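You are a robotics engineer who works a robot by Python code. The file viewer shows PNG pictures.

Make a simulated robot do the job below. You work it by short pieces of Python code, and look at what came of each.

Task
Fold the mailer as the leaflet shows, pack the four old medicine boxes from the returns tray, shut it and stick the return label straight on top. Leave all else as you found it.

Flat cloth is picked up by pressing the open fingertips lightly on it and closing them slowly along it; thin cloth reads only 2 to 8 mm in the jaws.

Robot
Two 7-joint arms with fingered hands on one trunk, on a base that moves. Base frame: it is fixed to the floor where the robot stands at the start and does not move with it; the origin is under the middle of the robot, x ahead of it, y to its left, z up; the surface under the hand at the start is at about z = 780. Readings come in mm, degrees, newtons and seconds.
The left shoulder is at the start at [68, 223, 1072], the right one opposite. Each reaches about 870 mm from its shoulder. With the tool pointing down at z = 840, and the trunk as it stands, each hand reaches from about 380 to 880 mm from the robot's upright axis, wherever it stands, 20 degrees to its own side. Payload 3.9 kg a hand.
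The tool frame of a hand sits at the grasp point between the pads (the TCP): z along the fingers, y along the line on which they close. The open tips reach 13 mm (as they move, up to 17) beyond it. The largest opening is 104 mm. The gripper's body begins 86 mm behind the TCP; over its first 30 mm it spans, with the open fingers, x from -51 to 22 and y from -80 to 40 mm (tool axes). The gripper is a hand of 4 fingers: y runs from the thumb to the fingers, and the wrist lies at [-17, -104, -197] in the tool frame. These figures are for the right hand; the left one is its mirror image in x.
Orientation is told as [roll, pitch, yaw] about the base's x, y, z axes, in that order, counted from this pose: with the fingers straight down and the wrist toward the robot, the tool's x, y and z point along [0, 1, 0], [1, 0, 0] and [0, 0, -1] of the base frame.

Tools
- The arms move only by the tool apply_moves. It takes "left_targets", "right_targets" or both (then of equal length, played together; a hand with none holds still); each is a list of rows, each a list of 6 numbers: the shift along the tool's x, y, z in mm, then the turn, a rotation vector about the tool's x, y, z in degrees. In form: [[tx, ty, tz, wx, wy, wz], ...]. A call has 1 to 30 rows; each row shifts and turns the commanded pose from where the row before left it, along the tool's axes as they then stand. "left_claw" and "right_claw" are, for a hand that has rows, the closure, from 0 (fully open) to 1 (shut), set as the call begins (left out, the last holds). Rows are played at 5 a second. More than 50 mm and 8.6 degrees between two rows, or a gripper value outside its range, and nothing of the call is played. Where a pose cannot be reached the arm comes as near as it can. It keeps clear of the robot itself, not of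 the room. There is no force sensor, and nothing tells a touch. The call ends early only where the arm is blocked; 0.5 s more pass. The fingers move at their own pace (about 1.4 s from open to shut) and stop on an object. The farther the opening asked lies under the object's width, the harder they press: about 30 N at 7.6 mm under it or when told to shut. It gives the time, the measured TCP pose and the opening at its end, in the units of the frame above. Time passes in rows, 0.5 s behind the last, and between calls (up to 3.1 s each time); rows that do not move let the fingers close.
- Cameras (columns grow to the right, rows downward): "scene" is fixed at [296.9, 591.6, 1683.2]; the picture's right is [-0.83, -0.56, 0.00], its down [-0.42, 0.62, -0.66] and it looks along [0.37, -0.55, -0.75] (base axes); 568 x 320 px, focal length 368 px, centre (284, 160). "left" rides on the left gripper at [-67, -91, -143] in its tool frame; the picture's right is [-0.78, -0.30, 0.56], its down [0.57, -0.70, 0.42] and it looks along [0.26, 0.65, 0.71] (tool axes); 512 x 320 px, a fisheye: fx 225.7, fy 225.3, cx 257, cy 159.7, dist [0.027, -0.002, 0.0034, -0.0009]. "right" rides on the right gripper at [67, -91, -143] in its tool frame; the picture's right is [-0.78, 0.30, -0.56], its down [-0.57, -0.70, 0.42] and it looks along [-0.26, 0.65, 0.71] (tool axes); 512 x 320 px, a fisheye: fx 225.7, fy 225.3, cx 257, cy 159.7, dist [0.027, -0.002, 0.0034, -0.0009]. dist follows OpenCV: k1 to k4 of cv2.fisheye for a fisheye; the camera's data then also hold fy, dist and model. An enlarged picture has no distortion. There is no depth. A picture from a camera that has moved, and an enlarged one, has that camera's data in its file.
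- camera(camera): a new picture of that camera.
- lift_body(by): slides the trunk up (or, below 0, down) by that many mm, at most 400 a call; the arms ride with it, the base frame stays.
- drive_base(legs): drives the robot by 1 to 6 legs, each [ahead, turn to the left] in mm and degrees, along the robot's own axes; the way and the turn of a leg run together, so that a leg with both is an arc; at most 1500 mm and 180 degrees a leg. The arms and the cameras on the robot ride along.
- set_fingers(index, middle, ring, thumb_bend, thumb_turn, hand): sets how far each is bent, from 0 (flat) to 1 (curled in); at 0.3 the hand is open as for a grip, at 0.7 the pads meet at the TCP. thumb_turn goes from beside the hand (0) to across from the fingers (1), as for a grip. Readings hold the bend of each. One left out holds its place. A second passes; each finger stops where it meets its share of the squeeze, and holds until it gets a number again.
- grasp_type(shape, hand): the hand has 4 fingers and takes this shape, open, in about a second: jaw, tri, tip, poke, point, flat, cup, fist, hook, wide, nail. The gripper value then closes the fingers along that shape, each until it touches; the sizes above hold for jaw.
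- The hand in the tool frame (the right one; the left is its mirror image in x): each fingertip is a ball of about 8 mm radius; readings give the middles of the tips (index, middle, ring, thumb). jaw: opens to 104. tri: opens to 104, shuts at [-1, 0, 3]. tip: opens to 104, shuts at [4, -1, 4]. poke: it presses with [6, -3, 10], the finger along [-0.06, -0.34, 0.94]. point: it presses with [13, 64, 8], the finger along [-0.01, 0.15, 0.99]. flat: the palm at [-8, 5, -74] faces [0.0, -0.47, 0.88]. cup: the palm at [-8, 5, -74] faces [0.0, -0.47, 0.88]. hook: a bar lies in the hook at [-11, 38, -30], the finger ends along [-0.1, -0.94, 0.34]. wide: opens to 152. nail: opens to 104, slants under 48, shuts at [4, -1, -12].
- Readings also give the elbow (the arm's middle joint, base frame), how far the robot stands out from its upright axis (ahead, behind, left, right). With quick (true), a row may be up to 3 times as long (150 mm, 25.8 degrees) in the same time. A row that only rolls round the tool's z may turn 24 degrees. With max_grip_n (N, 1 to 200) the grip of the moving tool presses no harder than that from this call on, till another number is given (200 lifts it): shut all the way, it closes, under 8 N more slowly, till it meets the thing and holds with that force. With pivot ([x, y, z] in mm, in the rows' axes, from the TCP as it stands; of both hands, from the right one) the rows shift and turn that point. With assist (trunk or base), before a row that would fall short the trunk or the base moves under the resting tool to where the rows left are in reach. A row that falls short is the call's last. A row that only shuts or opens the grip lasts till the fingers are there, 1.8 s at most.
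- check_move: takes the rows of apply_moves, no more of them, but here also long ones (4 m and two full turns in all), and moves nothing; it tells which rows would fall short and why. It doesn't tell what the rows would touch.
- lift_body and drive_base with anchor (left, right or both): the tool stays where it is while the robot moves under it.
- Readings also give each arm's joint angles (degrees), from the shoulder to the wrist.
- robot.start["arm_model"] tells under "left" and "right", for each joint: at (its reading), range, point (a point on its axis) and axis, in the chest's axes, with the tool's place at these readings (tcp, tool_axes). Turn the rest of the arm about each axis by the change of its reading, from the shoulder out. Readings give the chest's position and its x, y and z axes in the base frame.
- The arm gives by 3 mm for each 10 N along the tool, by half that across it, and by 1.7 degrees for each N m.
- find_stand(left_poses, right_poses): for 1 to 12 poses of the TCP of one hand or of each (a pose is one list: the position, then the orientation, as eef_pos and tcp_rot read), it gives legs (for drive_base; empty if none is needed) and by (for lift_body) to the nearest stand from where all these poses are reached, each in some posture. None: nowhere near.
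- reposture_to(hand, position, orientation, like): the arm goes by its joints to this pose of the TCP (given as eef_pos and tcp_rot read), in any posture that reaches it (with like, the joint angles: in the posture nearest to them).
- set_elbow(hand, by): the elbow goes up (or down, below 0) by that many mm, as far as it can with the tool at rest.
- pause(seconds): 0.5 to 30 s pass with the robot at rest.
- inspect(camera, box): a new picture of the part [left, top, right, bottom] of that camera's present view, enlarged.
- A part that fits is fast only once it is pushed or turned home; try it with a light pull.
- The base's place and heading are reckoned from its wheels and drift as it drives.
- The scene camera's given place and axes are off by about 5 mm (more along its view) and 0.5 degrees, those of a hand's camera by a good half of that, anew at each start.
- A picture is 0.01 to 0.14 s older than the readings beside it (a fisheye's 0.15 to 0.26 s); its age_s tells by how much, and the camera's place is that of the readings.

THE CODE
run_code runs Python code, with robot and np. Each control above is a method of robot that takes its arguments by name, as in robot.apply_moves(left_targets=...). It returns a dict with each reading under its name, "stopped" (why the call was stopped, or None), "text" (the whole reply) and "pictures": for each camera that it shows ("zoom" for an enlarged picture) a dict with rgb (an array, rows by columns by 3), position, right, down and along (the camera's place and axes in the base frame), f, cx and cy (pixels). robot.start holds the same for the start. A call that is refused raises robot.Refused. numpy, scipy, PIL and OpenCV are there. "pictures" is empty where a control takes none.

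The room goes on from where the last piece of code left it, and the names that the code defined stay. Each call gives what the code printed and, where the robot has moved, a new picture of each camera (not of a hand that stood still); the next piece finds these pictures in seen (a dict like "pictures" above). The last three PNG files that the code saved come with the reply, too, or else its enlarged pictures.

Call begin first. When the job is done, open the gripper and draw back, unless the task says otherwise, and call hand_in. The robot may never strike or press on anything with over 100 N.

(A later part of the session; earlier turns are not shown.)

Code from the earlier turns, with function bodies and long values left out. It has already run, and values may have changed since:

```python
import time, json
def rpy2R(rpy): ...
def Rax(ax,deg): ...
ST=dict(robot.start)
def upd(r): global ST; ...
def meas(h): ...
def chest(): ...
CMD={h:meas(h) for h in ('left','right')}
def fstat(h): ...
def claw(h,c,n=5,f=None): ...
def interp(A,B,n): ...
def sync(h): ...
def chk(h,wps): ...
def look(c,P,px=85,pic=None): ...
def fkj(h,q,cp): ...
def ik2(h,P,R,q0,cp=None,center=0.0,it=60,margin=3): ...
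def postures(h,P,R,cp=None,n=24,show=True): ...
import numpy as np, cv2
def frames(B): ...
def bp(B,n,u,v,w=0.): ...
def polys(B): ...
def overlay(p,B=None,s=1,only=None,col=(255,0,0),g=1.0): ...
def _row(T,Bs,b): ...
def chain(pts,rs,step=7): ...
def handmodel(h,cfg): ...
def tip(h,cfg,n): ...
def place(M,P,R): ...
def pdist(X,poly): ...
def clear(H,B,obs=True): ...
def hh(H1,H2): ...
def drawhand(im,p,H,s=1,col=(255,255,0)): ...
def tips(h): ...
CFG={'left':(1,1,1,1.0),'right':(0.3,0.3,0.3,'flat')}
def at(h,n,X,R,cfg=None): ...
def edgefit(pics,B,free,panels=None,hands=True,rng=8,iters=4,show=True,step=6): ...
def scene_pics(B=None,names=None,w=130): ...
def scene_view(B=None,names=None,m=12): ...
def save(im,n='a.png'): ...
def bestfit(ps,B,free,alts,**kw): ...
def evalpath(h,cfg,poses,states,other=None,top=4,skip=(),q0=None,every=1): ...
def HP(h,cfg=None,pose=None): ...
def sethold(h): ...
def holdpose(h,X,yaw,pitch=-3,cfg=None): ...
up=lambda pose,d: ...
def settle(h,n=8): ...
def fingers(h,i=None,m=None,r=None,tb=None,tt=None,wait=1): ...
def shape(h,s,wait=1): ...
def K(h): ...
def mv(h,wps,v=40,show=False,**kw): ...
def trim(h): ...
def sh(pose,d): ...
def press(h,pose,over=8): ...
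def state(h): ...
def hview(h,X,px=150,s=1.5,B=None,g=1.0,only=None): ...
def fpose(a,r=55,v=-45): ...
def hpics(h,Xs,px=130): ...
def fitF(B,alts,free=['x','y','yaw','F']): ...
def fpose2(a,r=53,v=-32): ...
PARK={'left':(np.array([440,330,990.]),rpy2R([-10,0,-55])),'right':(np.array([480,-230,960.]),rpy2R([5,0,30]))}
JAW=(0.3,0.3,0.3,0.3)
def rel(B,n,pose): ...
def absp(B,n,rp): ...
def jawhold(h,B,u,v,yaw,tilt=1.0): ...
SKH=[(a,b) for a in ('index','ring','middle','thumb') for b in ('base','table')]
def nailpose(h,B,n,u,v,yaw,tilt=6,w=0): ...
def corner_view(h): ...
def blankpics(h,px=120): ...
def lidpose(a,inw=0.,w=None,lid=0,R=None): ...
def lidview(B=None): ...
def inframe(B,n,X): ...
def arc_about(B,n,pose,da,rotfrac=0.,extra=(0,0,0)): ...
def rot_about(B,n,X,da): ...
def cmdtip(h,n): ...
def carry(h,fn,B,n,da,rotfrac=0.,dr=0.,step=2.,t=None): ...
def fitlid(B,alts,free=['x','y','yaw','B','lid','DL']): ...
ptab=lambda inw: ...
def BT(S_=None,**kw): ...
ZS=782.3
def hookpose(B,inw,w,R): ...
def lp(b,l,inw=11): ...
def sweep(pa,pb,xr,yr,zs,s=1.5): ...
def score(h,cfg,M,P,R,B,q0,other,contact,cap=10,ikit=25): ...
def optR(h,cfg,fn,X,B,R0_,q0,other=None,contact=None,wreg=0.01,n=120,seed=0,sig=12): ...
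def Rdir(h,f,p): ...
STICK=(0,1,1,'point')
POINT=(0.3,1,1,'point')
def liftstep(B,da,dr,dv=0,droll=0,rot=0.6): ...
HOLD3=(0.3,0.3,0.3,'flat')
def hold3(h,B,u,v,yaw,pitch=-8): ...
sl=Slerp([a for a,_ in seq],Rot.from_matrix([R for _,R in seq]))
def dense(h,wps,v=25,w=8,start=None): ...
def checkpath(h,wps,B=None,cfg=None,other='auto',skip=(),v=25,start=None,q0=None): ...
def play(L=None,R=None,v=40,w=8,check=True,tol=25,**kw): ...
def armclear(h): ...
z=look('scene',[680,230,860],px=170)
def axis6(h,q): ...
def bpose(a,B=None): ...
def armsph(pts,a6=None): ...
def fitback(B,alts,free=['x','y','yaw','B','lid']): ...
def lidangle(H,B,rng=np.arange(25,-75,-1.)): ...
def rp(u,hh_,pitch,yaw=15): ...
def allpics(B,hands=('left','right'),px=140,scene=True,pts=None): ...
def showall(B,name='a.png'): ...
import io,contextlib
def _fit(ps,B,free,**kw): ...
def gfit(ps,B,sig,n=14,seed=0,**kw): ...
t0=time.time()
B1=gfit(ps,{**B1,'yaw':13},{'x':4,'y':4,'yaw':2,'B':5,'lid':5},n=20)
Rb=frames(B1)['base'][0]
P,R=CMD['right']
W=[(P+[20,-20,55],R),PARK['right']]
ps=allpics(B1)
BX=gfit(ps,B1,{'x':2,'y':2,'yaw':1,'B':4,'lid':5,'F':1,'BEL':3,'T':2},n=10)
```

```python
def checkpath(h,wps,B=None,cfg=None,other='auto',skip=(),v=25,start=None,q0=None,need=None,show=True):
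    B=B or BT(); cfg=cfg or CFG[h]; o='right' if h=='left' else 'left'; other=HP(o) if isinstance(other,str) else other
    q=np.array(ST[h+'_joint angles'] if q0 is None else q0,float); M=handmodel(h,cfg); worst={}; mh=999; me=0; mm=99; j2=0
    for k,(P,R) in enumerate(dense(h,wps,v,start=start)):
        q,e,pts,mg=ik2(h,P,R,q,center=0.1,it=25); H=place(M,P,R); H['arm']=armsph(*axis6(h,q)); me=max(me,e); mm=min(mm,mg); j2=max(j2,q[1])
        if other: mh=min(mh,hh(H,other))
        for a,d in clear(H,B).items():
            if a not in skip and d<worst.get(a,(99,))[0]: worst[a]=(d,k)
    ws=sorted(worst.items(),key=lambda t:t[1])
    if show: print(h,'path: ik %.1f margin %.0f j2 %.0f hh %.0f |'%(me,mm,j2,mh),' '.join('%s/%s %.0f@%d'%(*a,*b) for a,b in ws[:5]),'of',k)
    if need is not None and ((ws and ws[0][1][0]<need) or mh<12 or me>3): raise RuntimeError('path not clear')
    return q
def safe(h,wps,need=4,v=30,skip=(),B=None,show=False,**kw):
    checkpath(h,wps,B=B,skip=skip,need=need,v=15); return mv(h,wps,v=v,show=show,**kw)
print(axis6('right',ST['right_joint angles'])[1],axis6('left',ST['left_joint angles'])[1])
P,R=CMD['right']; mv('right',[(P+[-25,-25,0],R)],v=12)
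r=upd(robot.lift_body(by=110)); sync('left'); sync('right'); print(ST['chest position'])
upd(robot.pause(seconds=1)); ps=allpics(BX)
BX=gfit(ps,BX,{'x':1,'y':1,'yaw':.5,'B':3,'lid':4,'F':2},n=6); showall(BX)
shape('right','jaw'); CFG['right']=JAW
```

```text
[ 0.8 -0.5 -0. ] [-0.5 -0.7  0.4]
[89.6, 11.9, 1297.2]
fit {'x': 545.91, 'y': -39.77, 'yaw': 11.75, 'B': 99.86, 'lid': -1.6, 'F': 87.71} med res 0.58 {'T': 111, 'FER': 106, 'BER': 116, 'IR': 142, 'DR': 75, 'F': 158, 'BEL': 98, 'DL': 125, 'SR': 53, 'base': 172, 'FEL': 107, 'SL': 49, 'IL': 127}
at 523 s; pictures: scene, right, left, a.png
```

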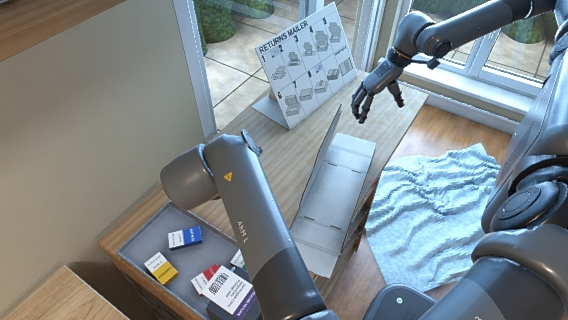

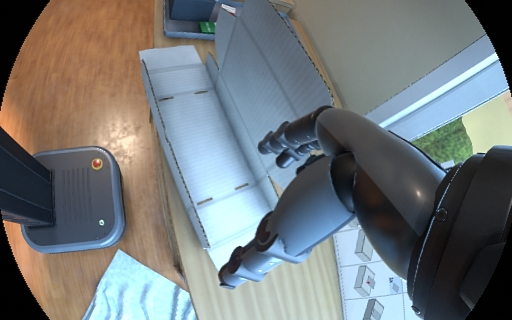

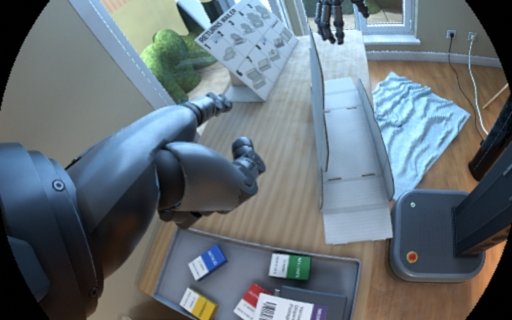

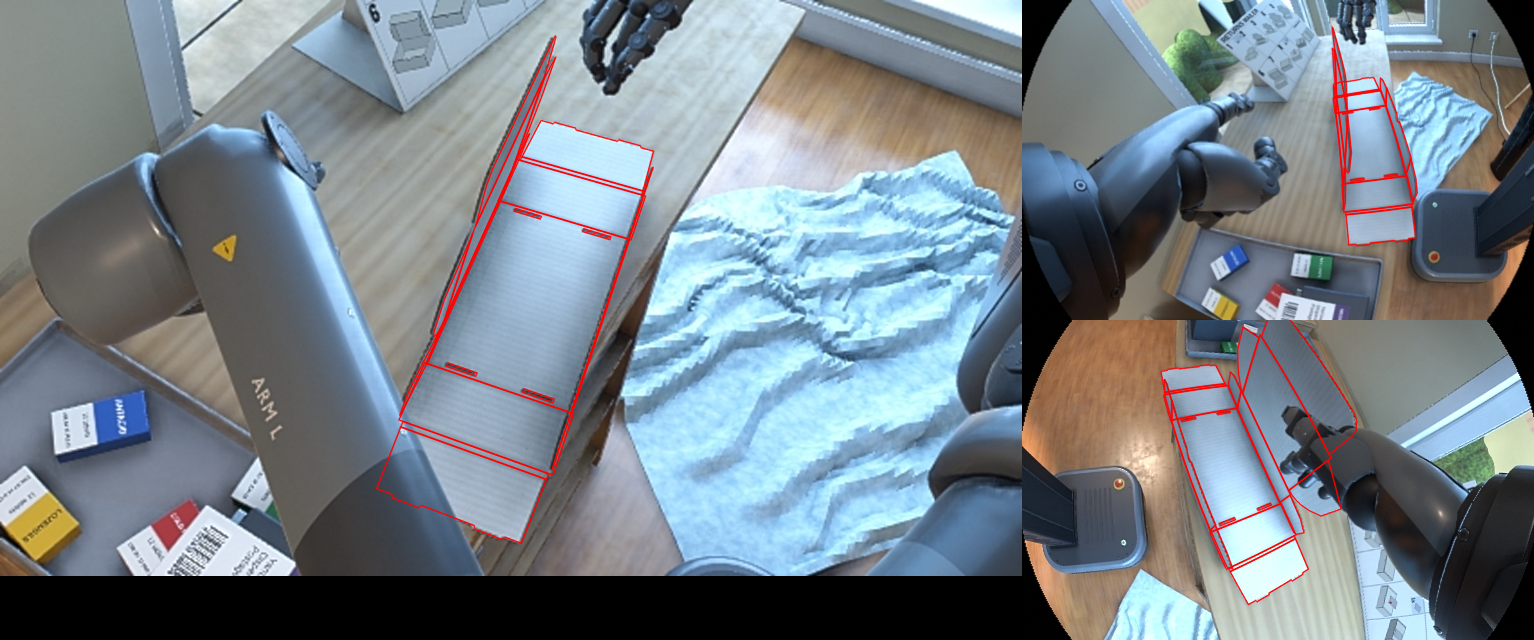

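```python
def axis6(h,q):
    p,R,pts,J=fkj(h,np.array(q,float),chest()[0]); a=J[3:,5]; return pts,a/np.linalg.norm(a)*(1 if h=='left' else -1)
def jawcfg(c): b=0.3+0.4*c; return (b,b,b,b)
def gripF(h,B,v,depth=24,pitch=0):
    R=Rax('z',B['yaw'])@rpy2R([0,pitch,0]); return bp({**B,'z':ZS},'F',-142+depth,v,-1)-R@np.array([0,0,3.]),R
claw('right',0.6); CFG['right']=jawcfg(0.6); fstat('right')
g=gripF('right',BX,-32,pitch=3)
safe('right',[(np.array([490,-130,930.]),rpy2R([0,3,20])),up(g,60)],show=True); trim('right')
safe('right',[g],v=8,show=True); upd(robot.pause(seconds=0.5))
z=look('right',CMD['right'][0],px=120); save(overlay(z,BX,1.5,only=['F']))
print(inframe(BX,'F',tips('right')))
```

```text
right w 42.1 bend [0.55, 0.54, 0.54, 0.53, 1.0] tips [[9.2, 27.9, 4.3], [-10.8, 29.3, 3.9], [-31.6, 29.0, 0.1], [0.4, -30.3, 2.9]]
right path: ik 4.3 margin 3 j2 89 hh 304 | index/F 36@12 middle/F 36@12 thumb/F 38@12 ring/F 39@12 middle/T 42@1 of 12
Traceback (most recent call last):
  File "code92", line 9, in <module>
    safe('right',[(np.array([490,-130,930.]),rpy2R([0,3,20])),up(g,60)],show=True); trim('right')
    ~~~~^^^^^^^^^^^^^^^^^^^^^^^^^^^^^^^^^^^^^^^^^^^^^^^^^^^^^^^^^^^^^^^^^^^^^^^^^^
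  File "code91", line 15, in safe
    checkpath(h,wps,B=B,skip=skip,need=need,v=15); return mv(h,wps,v=v,show=show,**kw)
    ~~~~~~~~~^^^^^^^^^^^^^^^^^^^^^^^^^^^^^^^^^^^^
  File "code91", line 12, in checkpath
    if need is not None and ((ws and ws[0][1][0]<need) or mh<12 or me>3): raise RuntimeError('path not clear')
                                                                          ^^^^^^^^^^^^^^^^^^^^^^^^^^^^^^^^^^^^
RuntimeError: path not clear
at 525 s; pictures: scene, right
```

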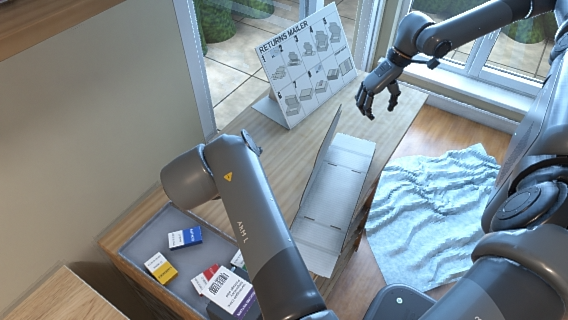

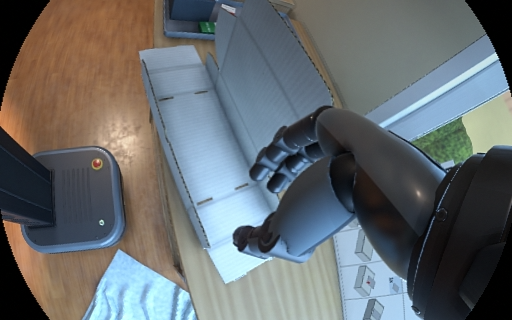

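```python
print(ST['right_joint angles'],ST['right_elbow'],CMD['right'][0])
W=[(np.array([515,-170,900.]),rpy2R([0,8,40])),(g[0]+[5,-10,50],rpy2R([0,6,20])),up(g,42)]
checkpath('right',W); print(chk('right',W+[g]))
postures('right',*g,n=8); postures('right',*up(g,42),n=8);
```

```text
[27.9, 90.4, -43.0, 137.3, 80.8, -50.1, 7.7] [238.0, -492.2, 1302.6] [ 515.4 -196.2 1010.8]
right path: ik 0.0 margin 7 j2 87 hh 311 | index/F 25@10 middle/F 25@10 thumb/F 25@10 ring/F 27@10 ring/DR 35@2 of 10
every row is in reach
right fingertips at the last pose, as now bent (base frame): [[503.0, -71.0, 823.0], [508.0, -90.0, 823.0], [512.0, -111.0, 827.0], [448.0, -92.0, 827.0]]
   [ -5.  38. -53. 120.  -8. -63.  53.] margin 24 elbow [ 151. -372. 1055.]
   [ -3.  41. -52. 128.  -5. -69.  52.] margin 16 elbow [ 160. -382. 1062.]
at 525 s; pictures: scene
```

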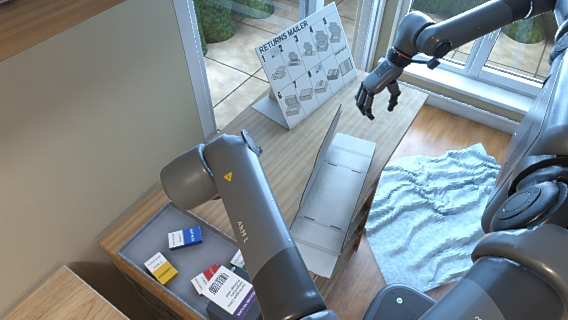

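```python
safe('right',W[:1],show=True); upd(robot.set_elbow(hand='right',by=-50)); print(ST['right_joint angles'])
safe('right',W[1:],show=True); trim('right')
safe('right',[g],v=8,show=True); upd(robot.pause(seconds=0.5))
z=look('right',CMD['right'][0],px=120); save(overlay(z,BX,1.5,only=['F']))
print(inframe(BX,'F',tips('right')))
```

```text
right path: ik 0.0 margin 7 j2 88 hh 342 | ring/DR 35@4 middle/DR 40@3 middle/lid 41@3 middle/T 42@2 ring/lid 45@3 of 7
right at [ 515.9 -168.2  899.1] [-0.1  8.  40.2] err [ 0.9  1.8 -0.9] [-0.1 -0.1  0.2] q [ 17.  73. -54. 130.  39. -48.  28.]
[5.4, 62.9, -40.1, 129.7, 39.4, -56.4, 17.3]
right path: ik 0.0 margin 13 j2 62 hh 311 | index/F 25@7 middle/F 25@7 thumb/F 25@7 ring/F 27@7 thumb/FER 40@1 of 7
right at [478.4 -84.3 870.2] [-0.3  3.  12.1] err [0.3 2.3 0.2] [-0.3 -0.1  0.4] q [ -4.  40. -51. 127.  -6. -70.  51.]
right path: ik 0.0 margin 19 j2 39 hh 320 | thumb/F 19@1 index/F 20@2 middle/F 20@2 ring/F 20@2 index/base 32@2 of 2
right at [477.4 -85.4 828.4] [ 0.1  2.9 11.6] err [-0.7  1.2  0.4] [ 0.1 -0.1 -0.2] q [ -6.  38. -52. 120.  -9. -63.  53.]
[[-112.9  -21.9   26. ]
 [-113.1  -41.9   27.4]
 [-116.9  -62.7   27.4]
 [-119.5  -30.5  -31.9]]
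at 531 s; pictures: scene, right, a.png
```

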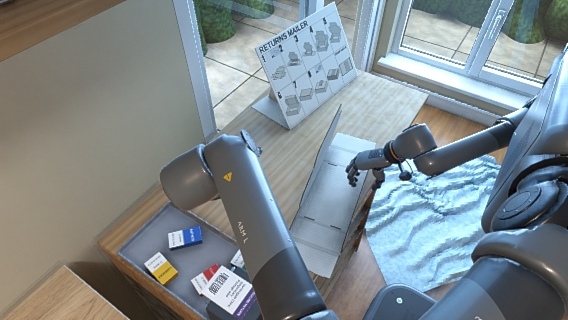

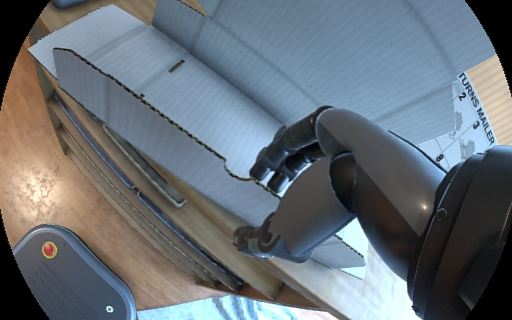

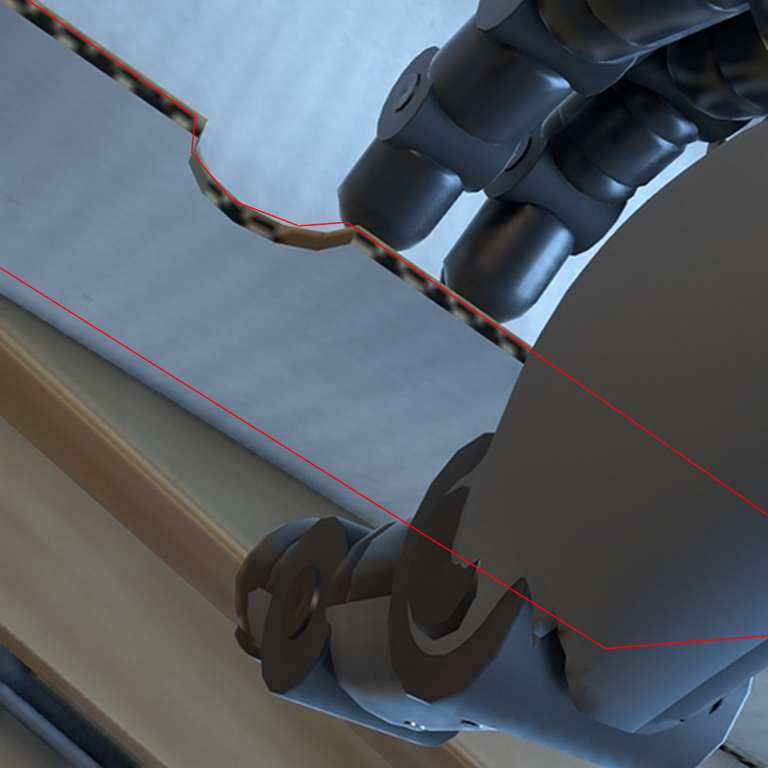

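```python
g=gripF('right',BX,-32,pitch=0); mv('right',[g]); claw('right',1.0,n=8,f=15); CFG['right']=jawcfg(1); fstat('right')
B2={**BX,'x':585,'y':-65,'yaw':0}
g2=gripF('right',B2,-32)
mv('right',[g2],v=6,w=2,show=True); upd(robot.pause(seconds=1))
ps=allpics(B2); BX=gfit(ps,B2,{'x':2,'y':2,'yaw':1.5,'B':3,'lid':3,'F':2},n=8); showall(BX); fstat('right')
```

```text
right w 0.9 bend [0.71, 0.71, 0.71, 0.68, 1.0] tips [[7.2, 5.0, 3.2], [-10.5, 4.0, 2.5], [-29.8, 2.5, 0.0], [0.8, -10.9, 2.2]]
right at [509.5 -98.  829. ] [ 0.   0.3 -0.4] err [ 0.5 -1.   1. ] [ 0.   0.3 -0.4] q [ -6.  32. -49. 115. -16. -66.  60.]
fit {'x': 585.39, 'y': -73.84, 'yaw': -6.72, 'B': 99.38, 'lid': -1.77, 'F': 88.21} med res 0.47 {'T': 100, 'BER': 68, 'DR': 60, 'F': 123, 'BEL': 98, 'SL': 86, 'DL': 83, 'base': 110, 'FEL': 103, 'IL': 110, 'IR': 45, 'FER': 13, 'SR': 12}
right w 0.9 bend [0.71, 0.71, 0.71, 0.68, 1.0] tips [[7.2, 5.0, 3.2], [-10.5, 4.0, 2.5], [-29.8, 2.5, 0.0], [0.8, -10.9, 2.2]]
at 538 s; pictures: scene, right, a.png
```

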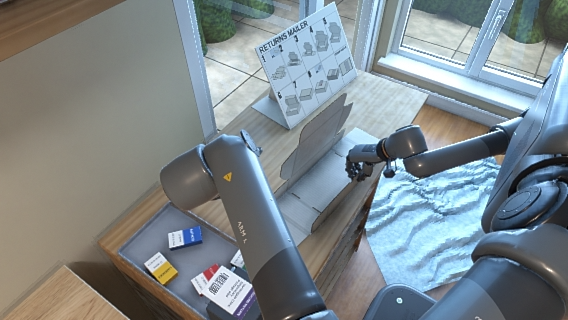

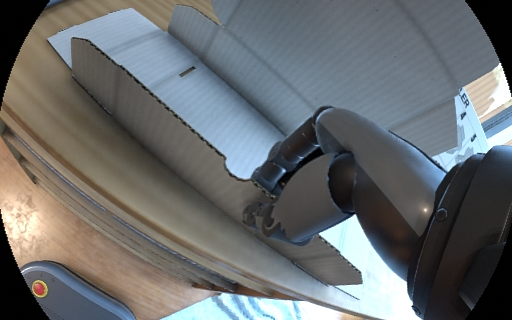

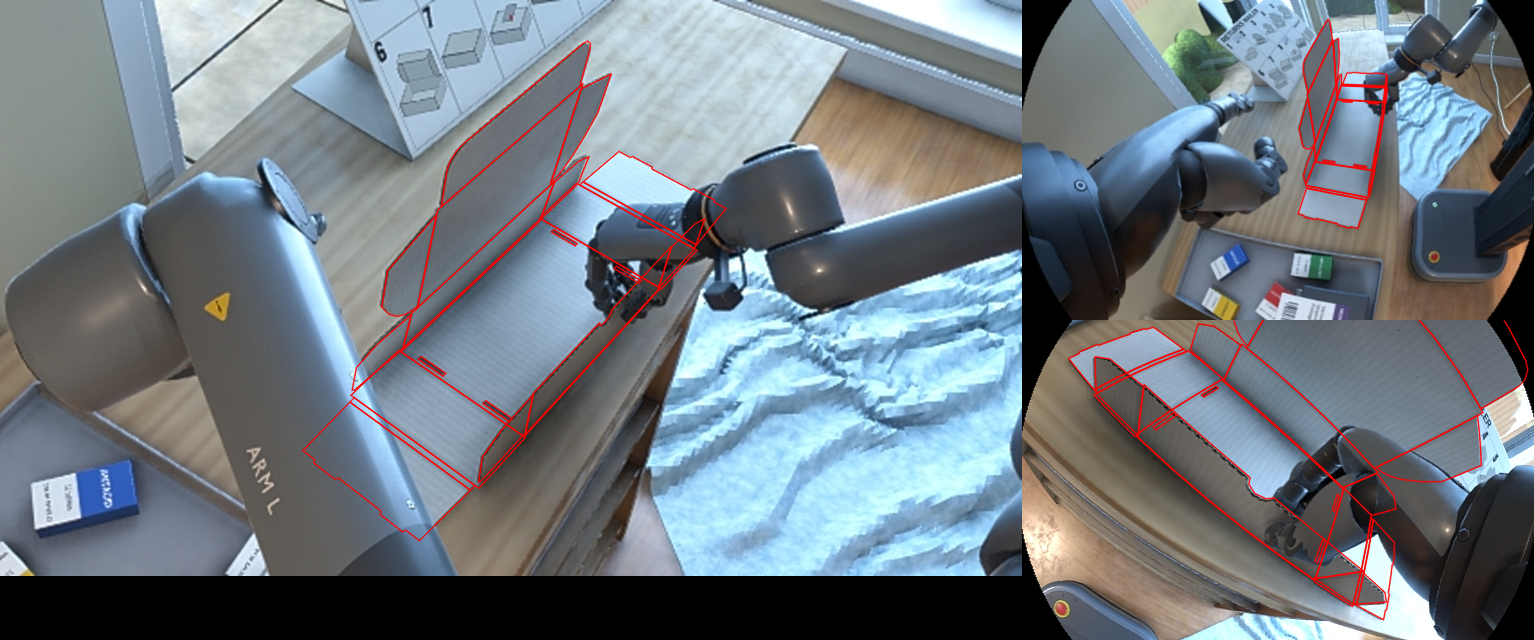

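```python
P,R=CMD['right']; mv('right',[(P,Rax('z',6.7)@R)],w=2,v=6)
B2={**BX,'yaw':0}; c=Rax('z',6.7)@(np.array([BX['x'],BX['y'],0])-[P[0],P[1],0])+[P[0],P[1],0]; B2.update(x=c[0],y=c[1])
shape('left','point'); CFG['left']=POINT; fstat('left')
BX=gfit(allpics(B2,hands=('left',)),B2,{'x':1,'y':1,'yaw':1,'B':2,'lid':2},n=3)
RP=Rax('z',-35)@rpy2R([0,-25,0])
def lidpush(b,l,gap=0): return at('left','index',bp(BT(B=b,lid=l),'lid',142+112,60,9+gap),RP)
W=[sh(lidpush(99,-2,40),[0,50,20]),lidpush(99,-2,25),lidpush(99,-2,0)]
safe('left',W[:2],show=True)
evalpath('left',POINT,[lidpush(b,l) for b,l in ((99,-2),(85,-17),(70,-32))],[BT(B=b,lid=l) for b,l in ((99,-2),(85,-17),(70,-32))],other=HP('right'))
mv('left',[lidpush(99-t,-2-t) for t in range(0,21,2)],v=8,show=True)
def quick(B,sig,hands=('left','right'),n=5):
    return gfit(allpics(B,hands=hands),B,sig,n=n)
B1=quick({**BX,'B':80,'lid':-22},{'B':6,'lid':8},n=8); showall(B1)
```

```text
left w 0.0 bend [0.29, 1.0, 1.0, 1.0, 0.87] tips [[-13.6, 62.8, -0.2], [10.9, -6.7, -56.0], [30.0, -9.1, -61.4], [-17.6, 30.3, -26.3]]
fit {'x': 585.52, 'y': -73.12, 'yaw': -6.29, 'B': 99.21, 'lid': -5.75} med res 0.42 {'T': 70, 'BER': 71, 'DR': 27, 'F': 95, 'BEL': 43, 'SL': 43, 'DL': 20, 'base': 90, 'FEL': 79, 'IL': 48, 'IR': 45, 'FER': 14, 'SR': 14}
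left path: ik 0.0 margin 10 j2 75 hh 63 | index/lid 34@20 index/DL 47@18 index/T 49@20 ring/DL 50@20 ring/lid 53@20 of 20
left at [568.7  30.4 927.8] [  0.4 -25.2 -35.4] err [ 0.1  1.8 -0.5] [ 0.2 -0.4 -0.2] q [ -4.  28. -43. 119.  -3. -36.  23.]
0 [593.  26. 931.] ik 0.0 mg 28 hh 64 index/lid 3 ring/DL 18 index/T 20 middle/lid 23
1 [665.  18. 930.] ik 0.0 mg 41 hh 93 index/lid 0 ring/DL 24 middle/lid 27 middle/DL 27
2 [732.  11. 895.] ik 0.0 mg 47 hh 118 index/lid -2 ring/DL 23 middle/lid 24 middle/DL 24
left at [694.6  15.1 920.1] [  0.3 -25.3 -35.5] err [ 2.4  0.2 -0.4] [ 0.  -0.4 -0.4] q [ 17.  23. -42.  97.  10. -32.  20.]
fit {'B': 63.85, 'lid': 0.0} med res 1.06 {'T': 73, 'BER': 81, 'DR': 88, 'BEL': 43, 'DL': 28, 'SR': 49, 'base': 51, 'SL': 13, 'IL': 73, 'IR': 54, 'F': 19, 'FEL': 2, 'FER': 22}
at 549 s; pictures: scene, right, left, a.png
```

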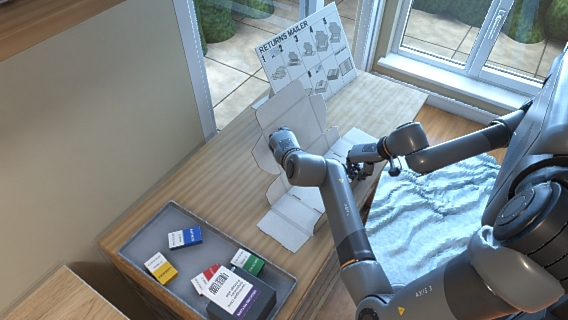

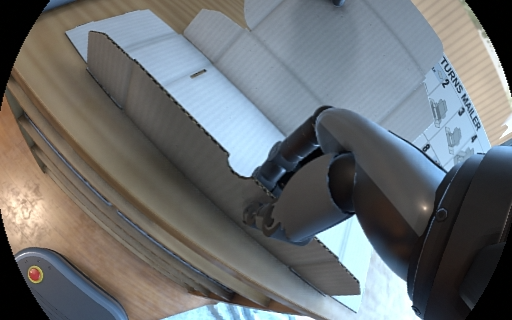

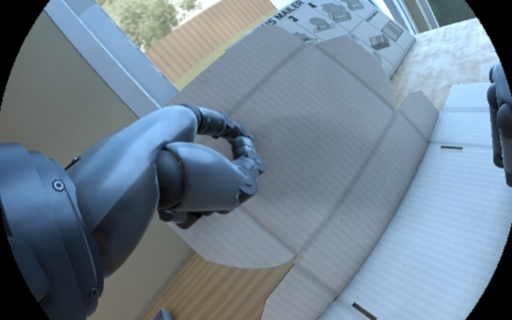

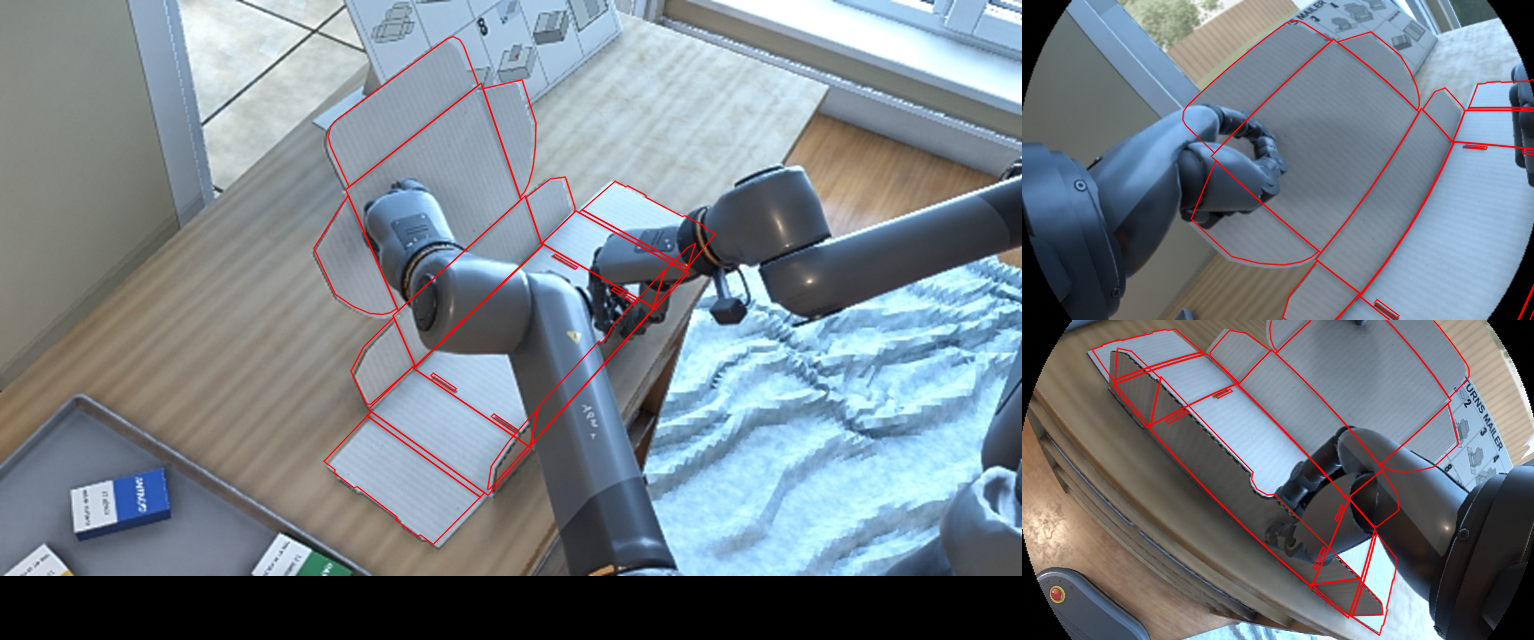

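```python
B1=quick(B1,{'x':1,'y':1,'yaw':1,'B':4,'lid':6},n=6)
mv('left',[lidpush(99-t,-2-t) for t in range(20,-1,-4)]+[lidpush(99,-2,25)],v=10); upd(robot.pause(seconds=2))
BX=quick({**B1,'B':90,'lid':-4},{'x':1,'y':1,'yaw':1,'B':4,'lid':5},n=8); showall(BX); fstat('right')
```

```text
fit {'x': 583.78, 'y': -71.6, 'yaw': -5.01, 'B': 65.33, 'lid': -2.84} med res 0.50 {'T': 88, 'BER': 96, 'DR': 109, 'BEL': 90, 'SL': 56, 'DL': 52, 'SR': 51, 'base': 46, 'IL': 121, 'IR': 71, 'F': 40, 'FEL': 24, 'FER': 18}
fit {'x': 583.34, 'y': -70.68, 'yaw': -4.32, 'B': 80.73, 'lid': -3.48} med res 0.53 {'T': 69, 'BER': 60, 'DR': 99, 'BEL': 97, 'SL': 87, 'DL': 36, 'base': 81, 'FEL': 77, 'IL': 112, 'IR': 53, 'F': 54, 'FER': 21, 'SR': 12}
right w 0.1 bend [0.71, 0.71, 0.72, 0.68, 1.0] tips [[6.8, 6.3, 3.2], [-10.7, 3.1, 3.8], [-29.1, -0.2, -0.2], [0.3, -10.3, 2.0]]
at 555 s; pictures: scene, left, a.png
```

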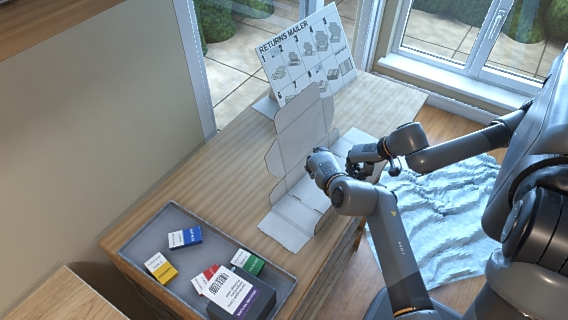

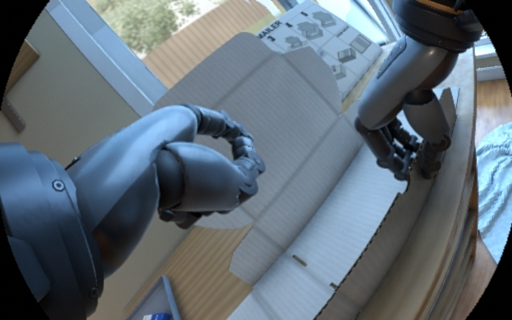

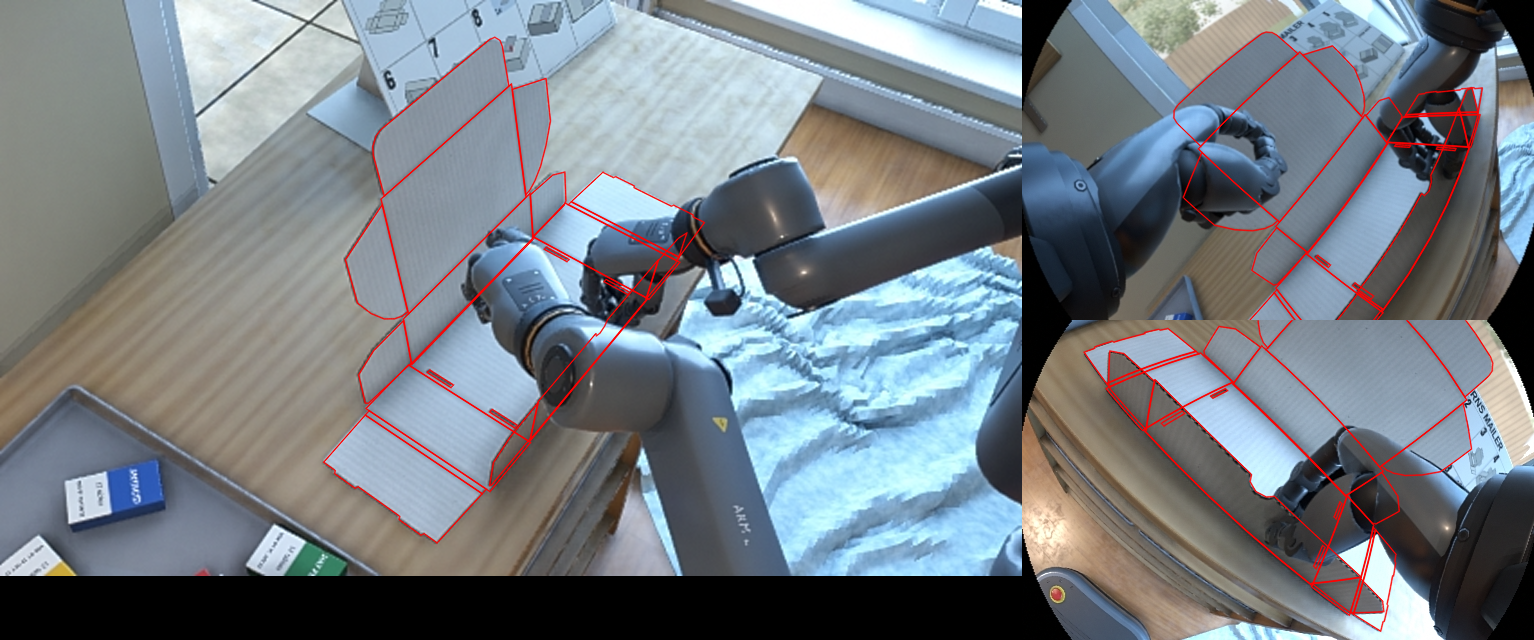

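```python
claw('right',0.6,n=5); CFG['right']=jawcfg(0.6)
P,R=CMD['right']; mv('right',[(P+[0,0,50],R)],v=12)
PARK['left']=(np.array([590,220,980.]),rpy2R([-15,0,-50])); safe('left',[sh(CMD['left'],[-15,80,25]),PARK['left']])
P,R=CMD['right']; safe('right',[(P+[0,-10,30],R)])
shape('right','flat'); fingers('right',0.3,0.3,0.3); CFG['right']=HOLD3; fstat('right')
fingers('left',i=0.0); CFG['left']=STICK; fstat('left')
BX=quick(BX,{'x':1,'y':1,'yaw':1,'B':2,'lid':2,'F':2},n=4)
hR=hold3('right',BT(),-3,50,10,-2)
Rz=Rax('z',BX['yaw']-4.3)
def bpose(a,B=None):
    B={**(B or BX),'z':ZS,'B':a}; t=np.clip((a-45)/20,0,1); n=frames(B)['B'][0][:,2]
    return at('left','index',bp(B,'B',135-2*t,102-4*t,-10),Rax(n,-5*np.clip((a-25)/15,0,1))@Rax('z',B['yaw']-4.3)@sl(np.clip(a,30,143)).as_matrix())
p0=bpose(72); f_=p0[1]@[0,.77,.64]
WL=[sh(p0,-f_*110+[0,0,50]),sh(p0,-f_*80),p0]
W=[up(hR,75),up(hR,12)]; checkpath('right',W,skip=SKH); checkpath('left',WL,other=HP('right',pose=hR)); print(chk('left',WL+[bpose(a) for a in (85,100,115,130)]))
evalpath('left',STICK,[bpose(a) for a in (85,105,130)],[BT(B=a) for a in (85,105,130)],other=HP('right',pose=hR),q0=[39,47,-42,74,133,-81,61],top=5)
```

```text
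left path: ik 0.0 margin 15 j2 84 hh 66 | index/lid 83@0 index/DL 88@0 of 14
right path: ik 0.0 margin 14 j2 39 hh 248 | thumb/F 34@0 index/F 38@0 middle/F 41@0 ring/F 46@0 ring/FER 68@0 of 2
right w 42.6 bend [0.3, 0.3, 0.3, 0.34, 0.0] tips [[11.7, 58.3, 3.0], [-10.4, 60.5, 3.9], [-34.8, 59.8, -0.7], [41.6, 56.7, -46.7]]
left w 50.1 bend [0.0, 1.0, 1.0, 1.0, 0.87] tips [[-16.3, 94.8, -24.1], [10.9, -6.7, -56.0], [30.0, -9.1, -61.4], [-17.6, 30.3, -26.3]]
fit {'x': 583.0, 'y': -70.06, 'yaw': -4.31, 'B': 80.93, 'lid': -3.44, 'F': 88.67} med res 0.39 {'T': 99, 'BER': 141, 'DR': 119, 'F': 177, 'BEL': 121, 'DL': 112, 'base': 206, 'FEL': 124, 'SL': 103, 'IL': 103, 'FER': 116, 'SR': 76, 'IR': 136}
right path: ik 0.0 margin 17 j2 37 hh 145 | thumb/F 20@6 palm/F 33@6 thumb/FEL 34@6 index/F 34@6 index/SL 40@6 of 6
left path: ik 9.9 margin 8 j2 69 hh 76 | thumb/DL 2@17 index/B 9@19 index/BEL 10@18 index/DL 11@18 index/lid 13@19 of 19
left hand would fall short: row 2, 3 (row 2: the arm is stretched; short by 24.0 mm and 0.0 degrees; another posture of the arm reaches the last pose; with assist the robot looks for a place from which the rows are in reach)
left fingertips at the last pose, as now bent (base frame): [[635.0, 24.0, 832.0], [575.0, 116.0, 847.0], [581.0, 131.0, 835.0], [583.0, 61.0, 846.0]]
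0 [607.  60. 896.] ik 0.0 mg 26 hh 63 index/B 0 index/BEL 3 index/DL 3 index/lid 4 palm/DL 18
1 [571.  62. 869.] ik 0.0 mg 37 hh 41 index/B 0 index/DL 3 index/BEL 3 index/lid 4 palm/DL 16
2 [547.  72. 822.] ik 0.0 mg 50 hh 19 index/B 0 index/lid 4 index/DL 5 index/BEL 5 palm/DL 10
at 571 s; pictures: scene, right, left, 1215_zoom.png, 1216_zoom.png, 1217_zoom.png
```

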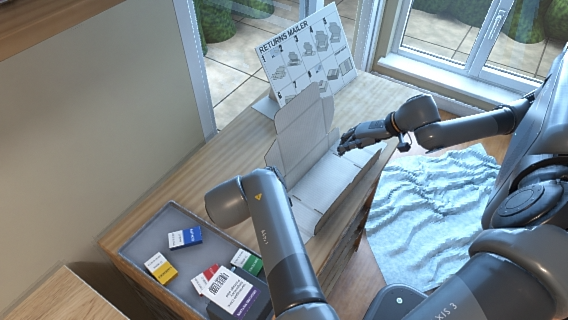

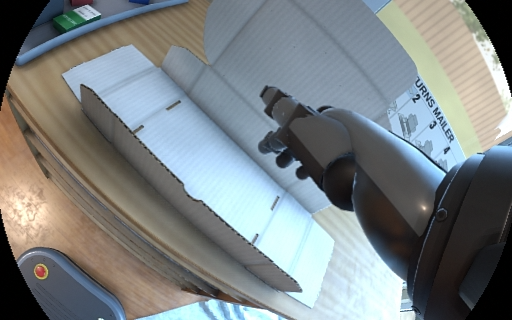

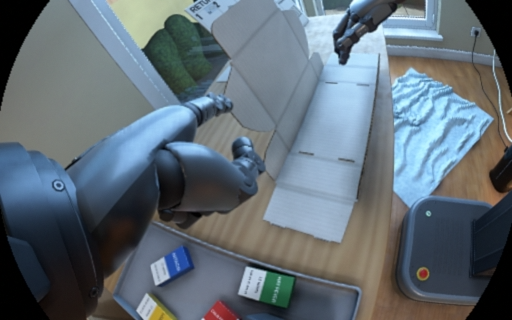

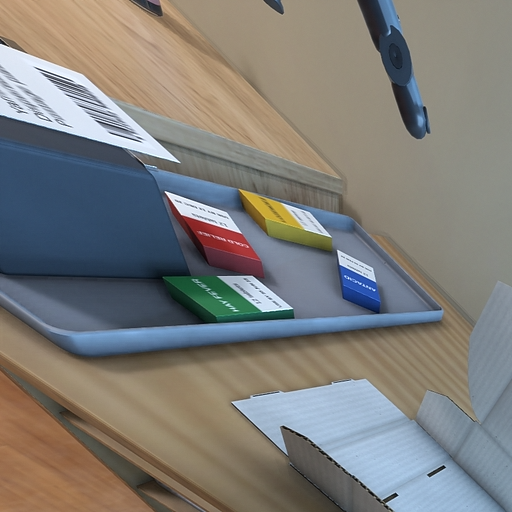

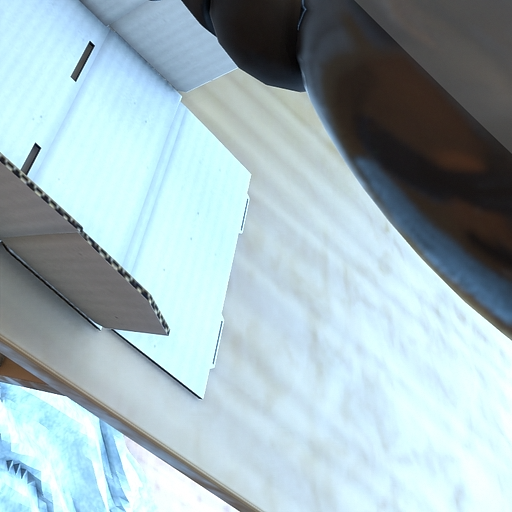

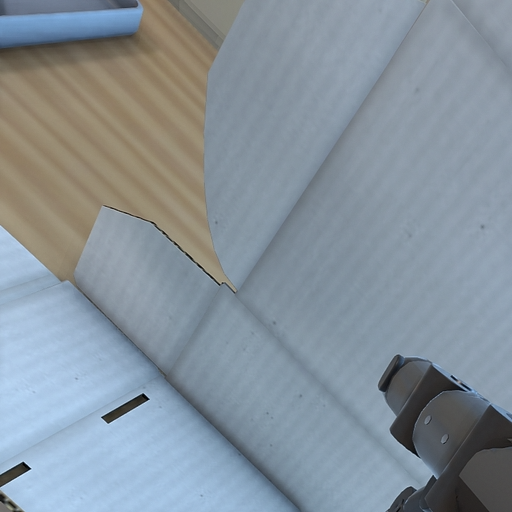

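```python
upd(robot.lift_body(by=-50,anchor='both')); sync('left'); sync('right'); print(ST['chest position'])
hR=hold3('right',BT(),-3,42,12,-2)
p0=bpose(76); f_=p0[1]@[0,.77,.64]; WL=[sh(p0,-f_*110+[-15,0,50]),sh(p0,-f_*80+[-5,0,0]),p0]
safe('right',[up(hR,70),up(hR,14)],skip=SKH); press('right',hR,12)
safe('left',WL[:2]); trim('left'); safe('left',WL[2:],need=2,v=10)
def backpush(a):
    mv('left',[bpose(x) for x in np.arange(78,a+0.1,2.5)]+[bpose(a)],v=6,show=True); fstat('left')
    B=quick({**BX,'B':a-7,'lid':0},{'x':1,'y':1,'yaw':.5,'B':3,'lid':3},n=4)
    mv('left',[bpose(x) for x in np.arange(a,75,-4)]+[p0],v=8); upd(robot.pause(seconds=2))
    B=quick({**B,'B':88,'lid':-3},{'x':1,'y':1,'yaw':.5,'B':3,'lid':3},n=5); showall(B); return B
B1=backpush(128)
```

```text
[89.1, 12.2, 1250.6]
right path: ik 0.0 margin 9 j2 39 hh 156 | thumb/F 22@10 index/F 35@10 palm/F 35@10 thumb/FEL 40@10 middle/F 44@10 of 10
right at [521.4 -28.  789.8] [ 3.2 -4.1 11.8] err [-0.7  2.   9.2] [ 0.1 -2.1 -0.2] q [  1.  30. -55. 112. -14. -59.  57.]
left path: ik 0.0 margin 13 j2 72 hh 135 | index/DL 5@15 index/BEL 31@17 thumb/DL 34@17 index/lid 53@17 middle/DL 53@17 of 17
left path: ik 0.0 margin 18 j2 32 hh 82 | index/DL 3@2 index/B 5@4 index/BEL 5@4 index/lid 6@4 thumb/DL 10@5 of 5
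left at [548.8  71.  824.5] [-55.6  11.3 -33.8] err [ 0.9  0.9 -0.7] [-0.1  0.   0. ] q [ 28.  50. -51.  95. 109. -45.   4.]
left w 50.1 bend [0.0, 1.0, 1.0, 1.0, 0.87] tips [[-15.9, 95.0, -23.1], [10.9, -6.7, -56.0], [30.0, -9.1, -61.4], [-17.6, 30.3, -26.3]]
fit {'x': 582.72, 'y': -68.6, 'yaw': -3.56, 'B': 122.6, 'lid': 1.46} med res 0.64 {'BER': 88, 'SR': 23, 'F': 18, 'FEL': 81, 'BEL': 14, 'SL': 34, 'DL': 65, 'base': 53, 'IL': 14, 'T': 46, 'IR': 66, 'DR': 58, 'FER': 6}
fit {'x': 580.53, 'y': -70.11, 'yaw': -4.21, 'B': 78.91, 'lid': 6.84} med res 0.70 {'T': 75, 'BER': 91, 'DR': 65, 'F': 26, 'BEL': 21, 'DL': 45, 'base': 62, 'FEL': 57, 'SL': 30, 'IR': 40, 'FER': 62, 'SR': 23, 'IL': 42}
at 598 s; pictures: scene, right, left, a.png
```

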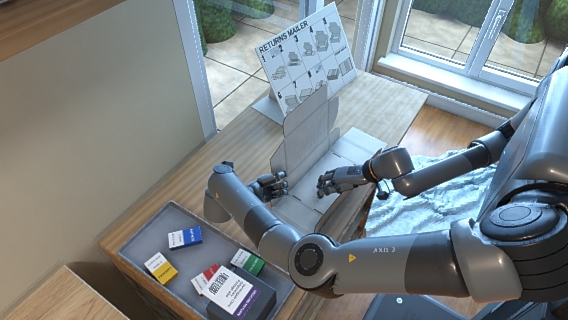

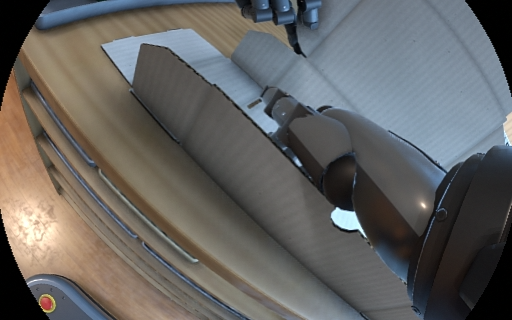

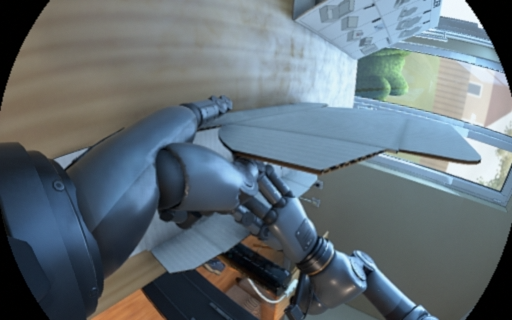

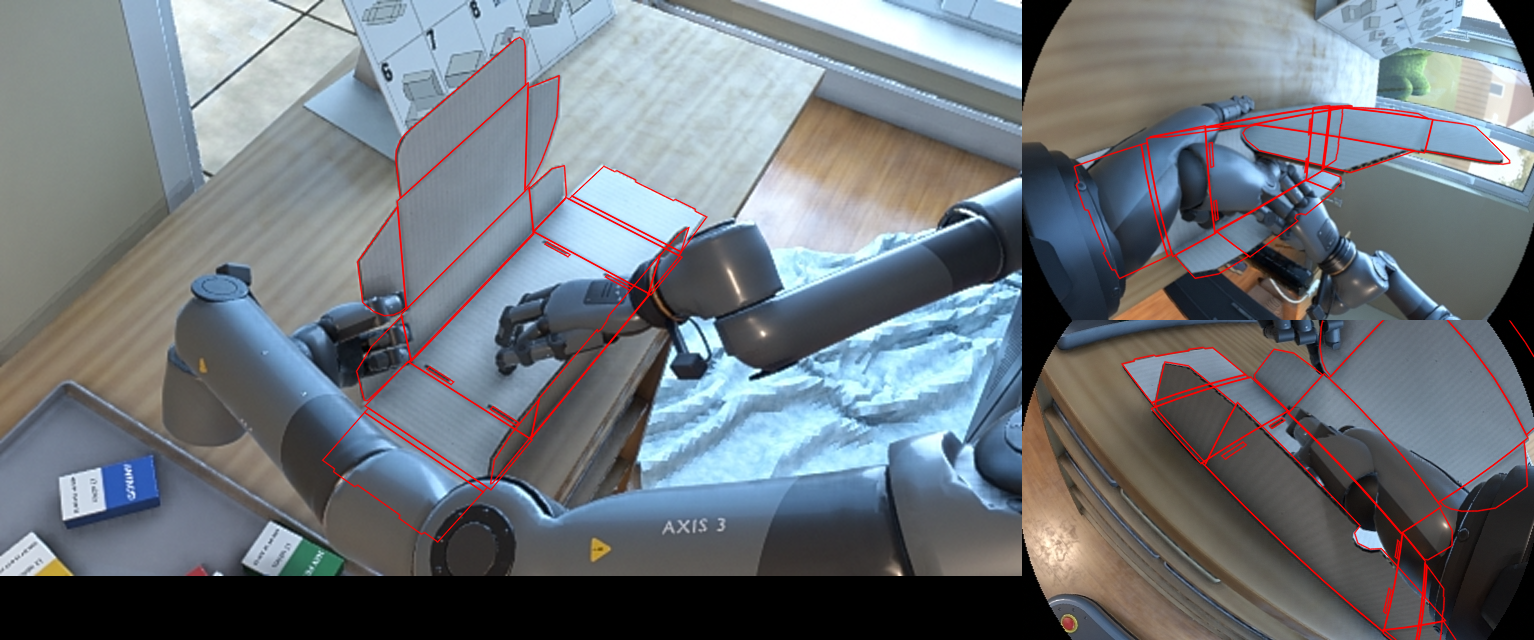

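```python
p1=bpose(83); f1=p1[1]@[0,.77,.64]
mv('left',[p1,sh(p1,-f1*80),sh(p1,-f1*110+[-15,0,50])],v=10); upd(robot.pause(seconds=1.5))
BX=quick({**B1,'B':88,'lid':-2},{'x':1,'y':1,'yaw':.5,'B':4,'lid':4,'F':2},n=8); showall(BX)
```

```text
fit {'x': 583.43, 'y': -70.16, 'yaw': -4.38, 'B': 87.93, 'lid': -0.48, 'F': 88.53} med res 0.34 {'T': 81, 'BER': 62, 'DR': 68, 'F': 25, 'BEL': 37, 'SL': 52, 'DL': 42, 'base': 73, 'FEL': 81, 'IL': 88, 'IR': 72, 'FER': 32, 'SR': 22}
at 604 s; pictures: scene, left, a.png
```

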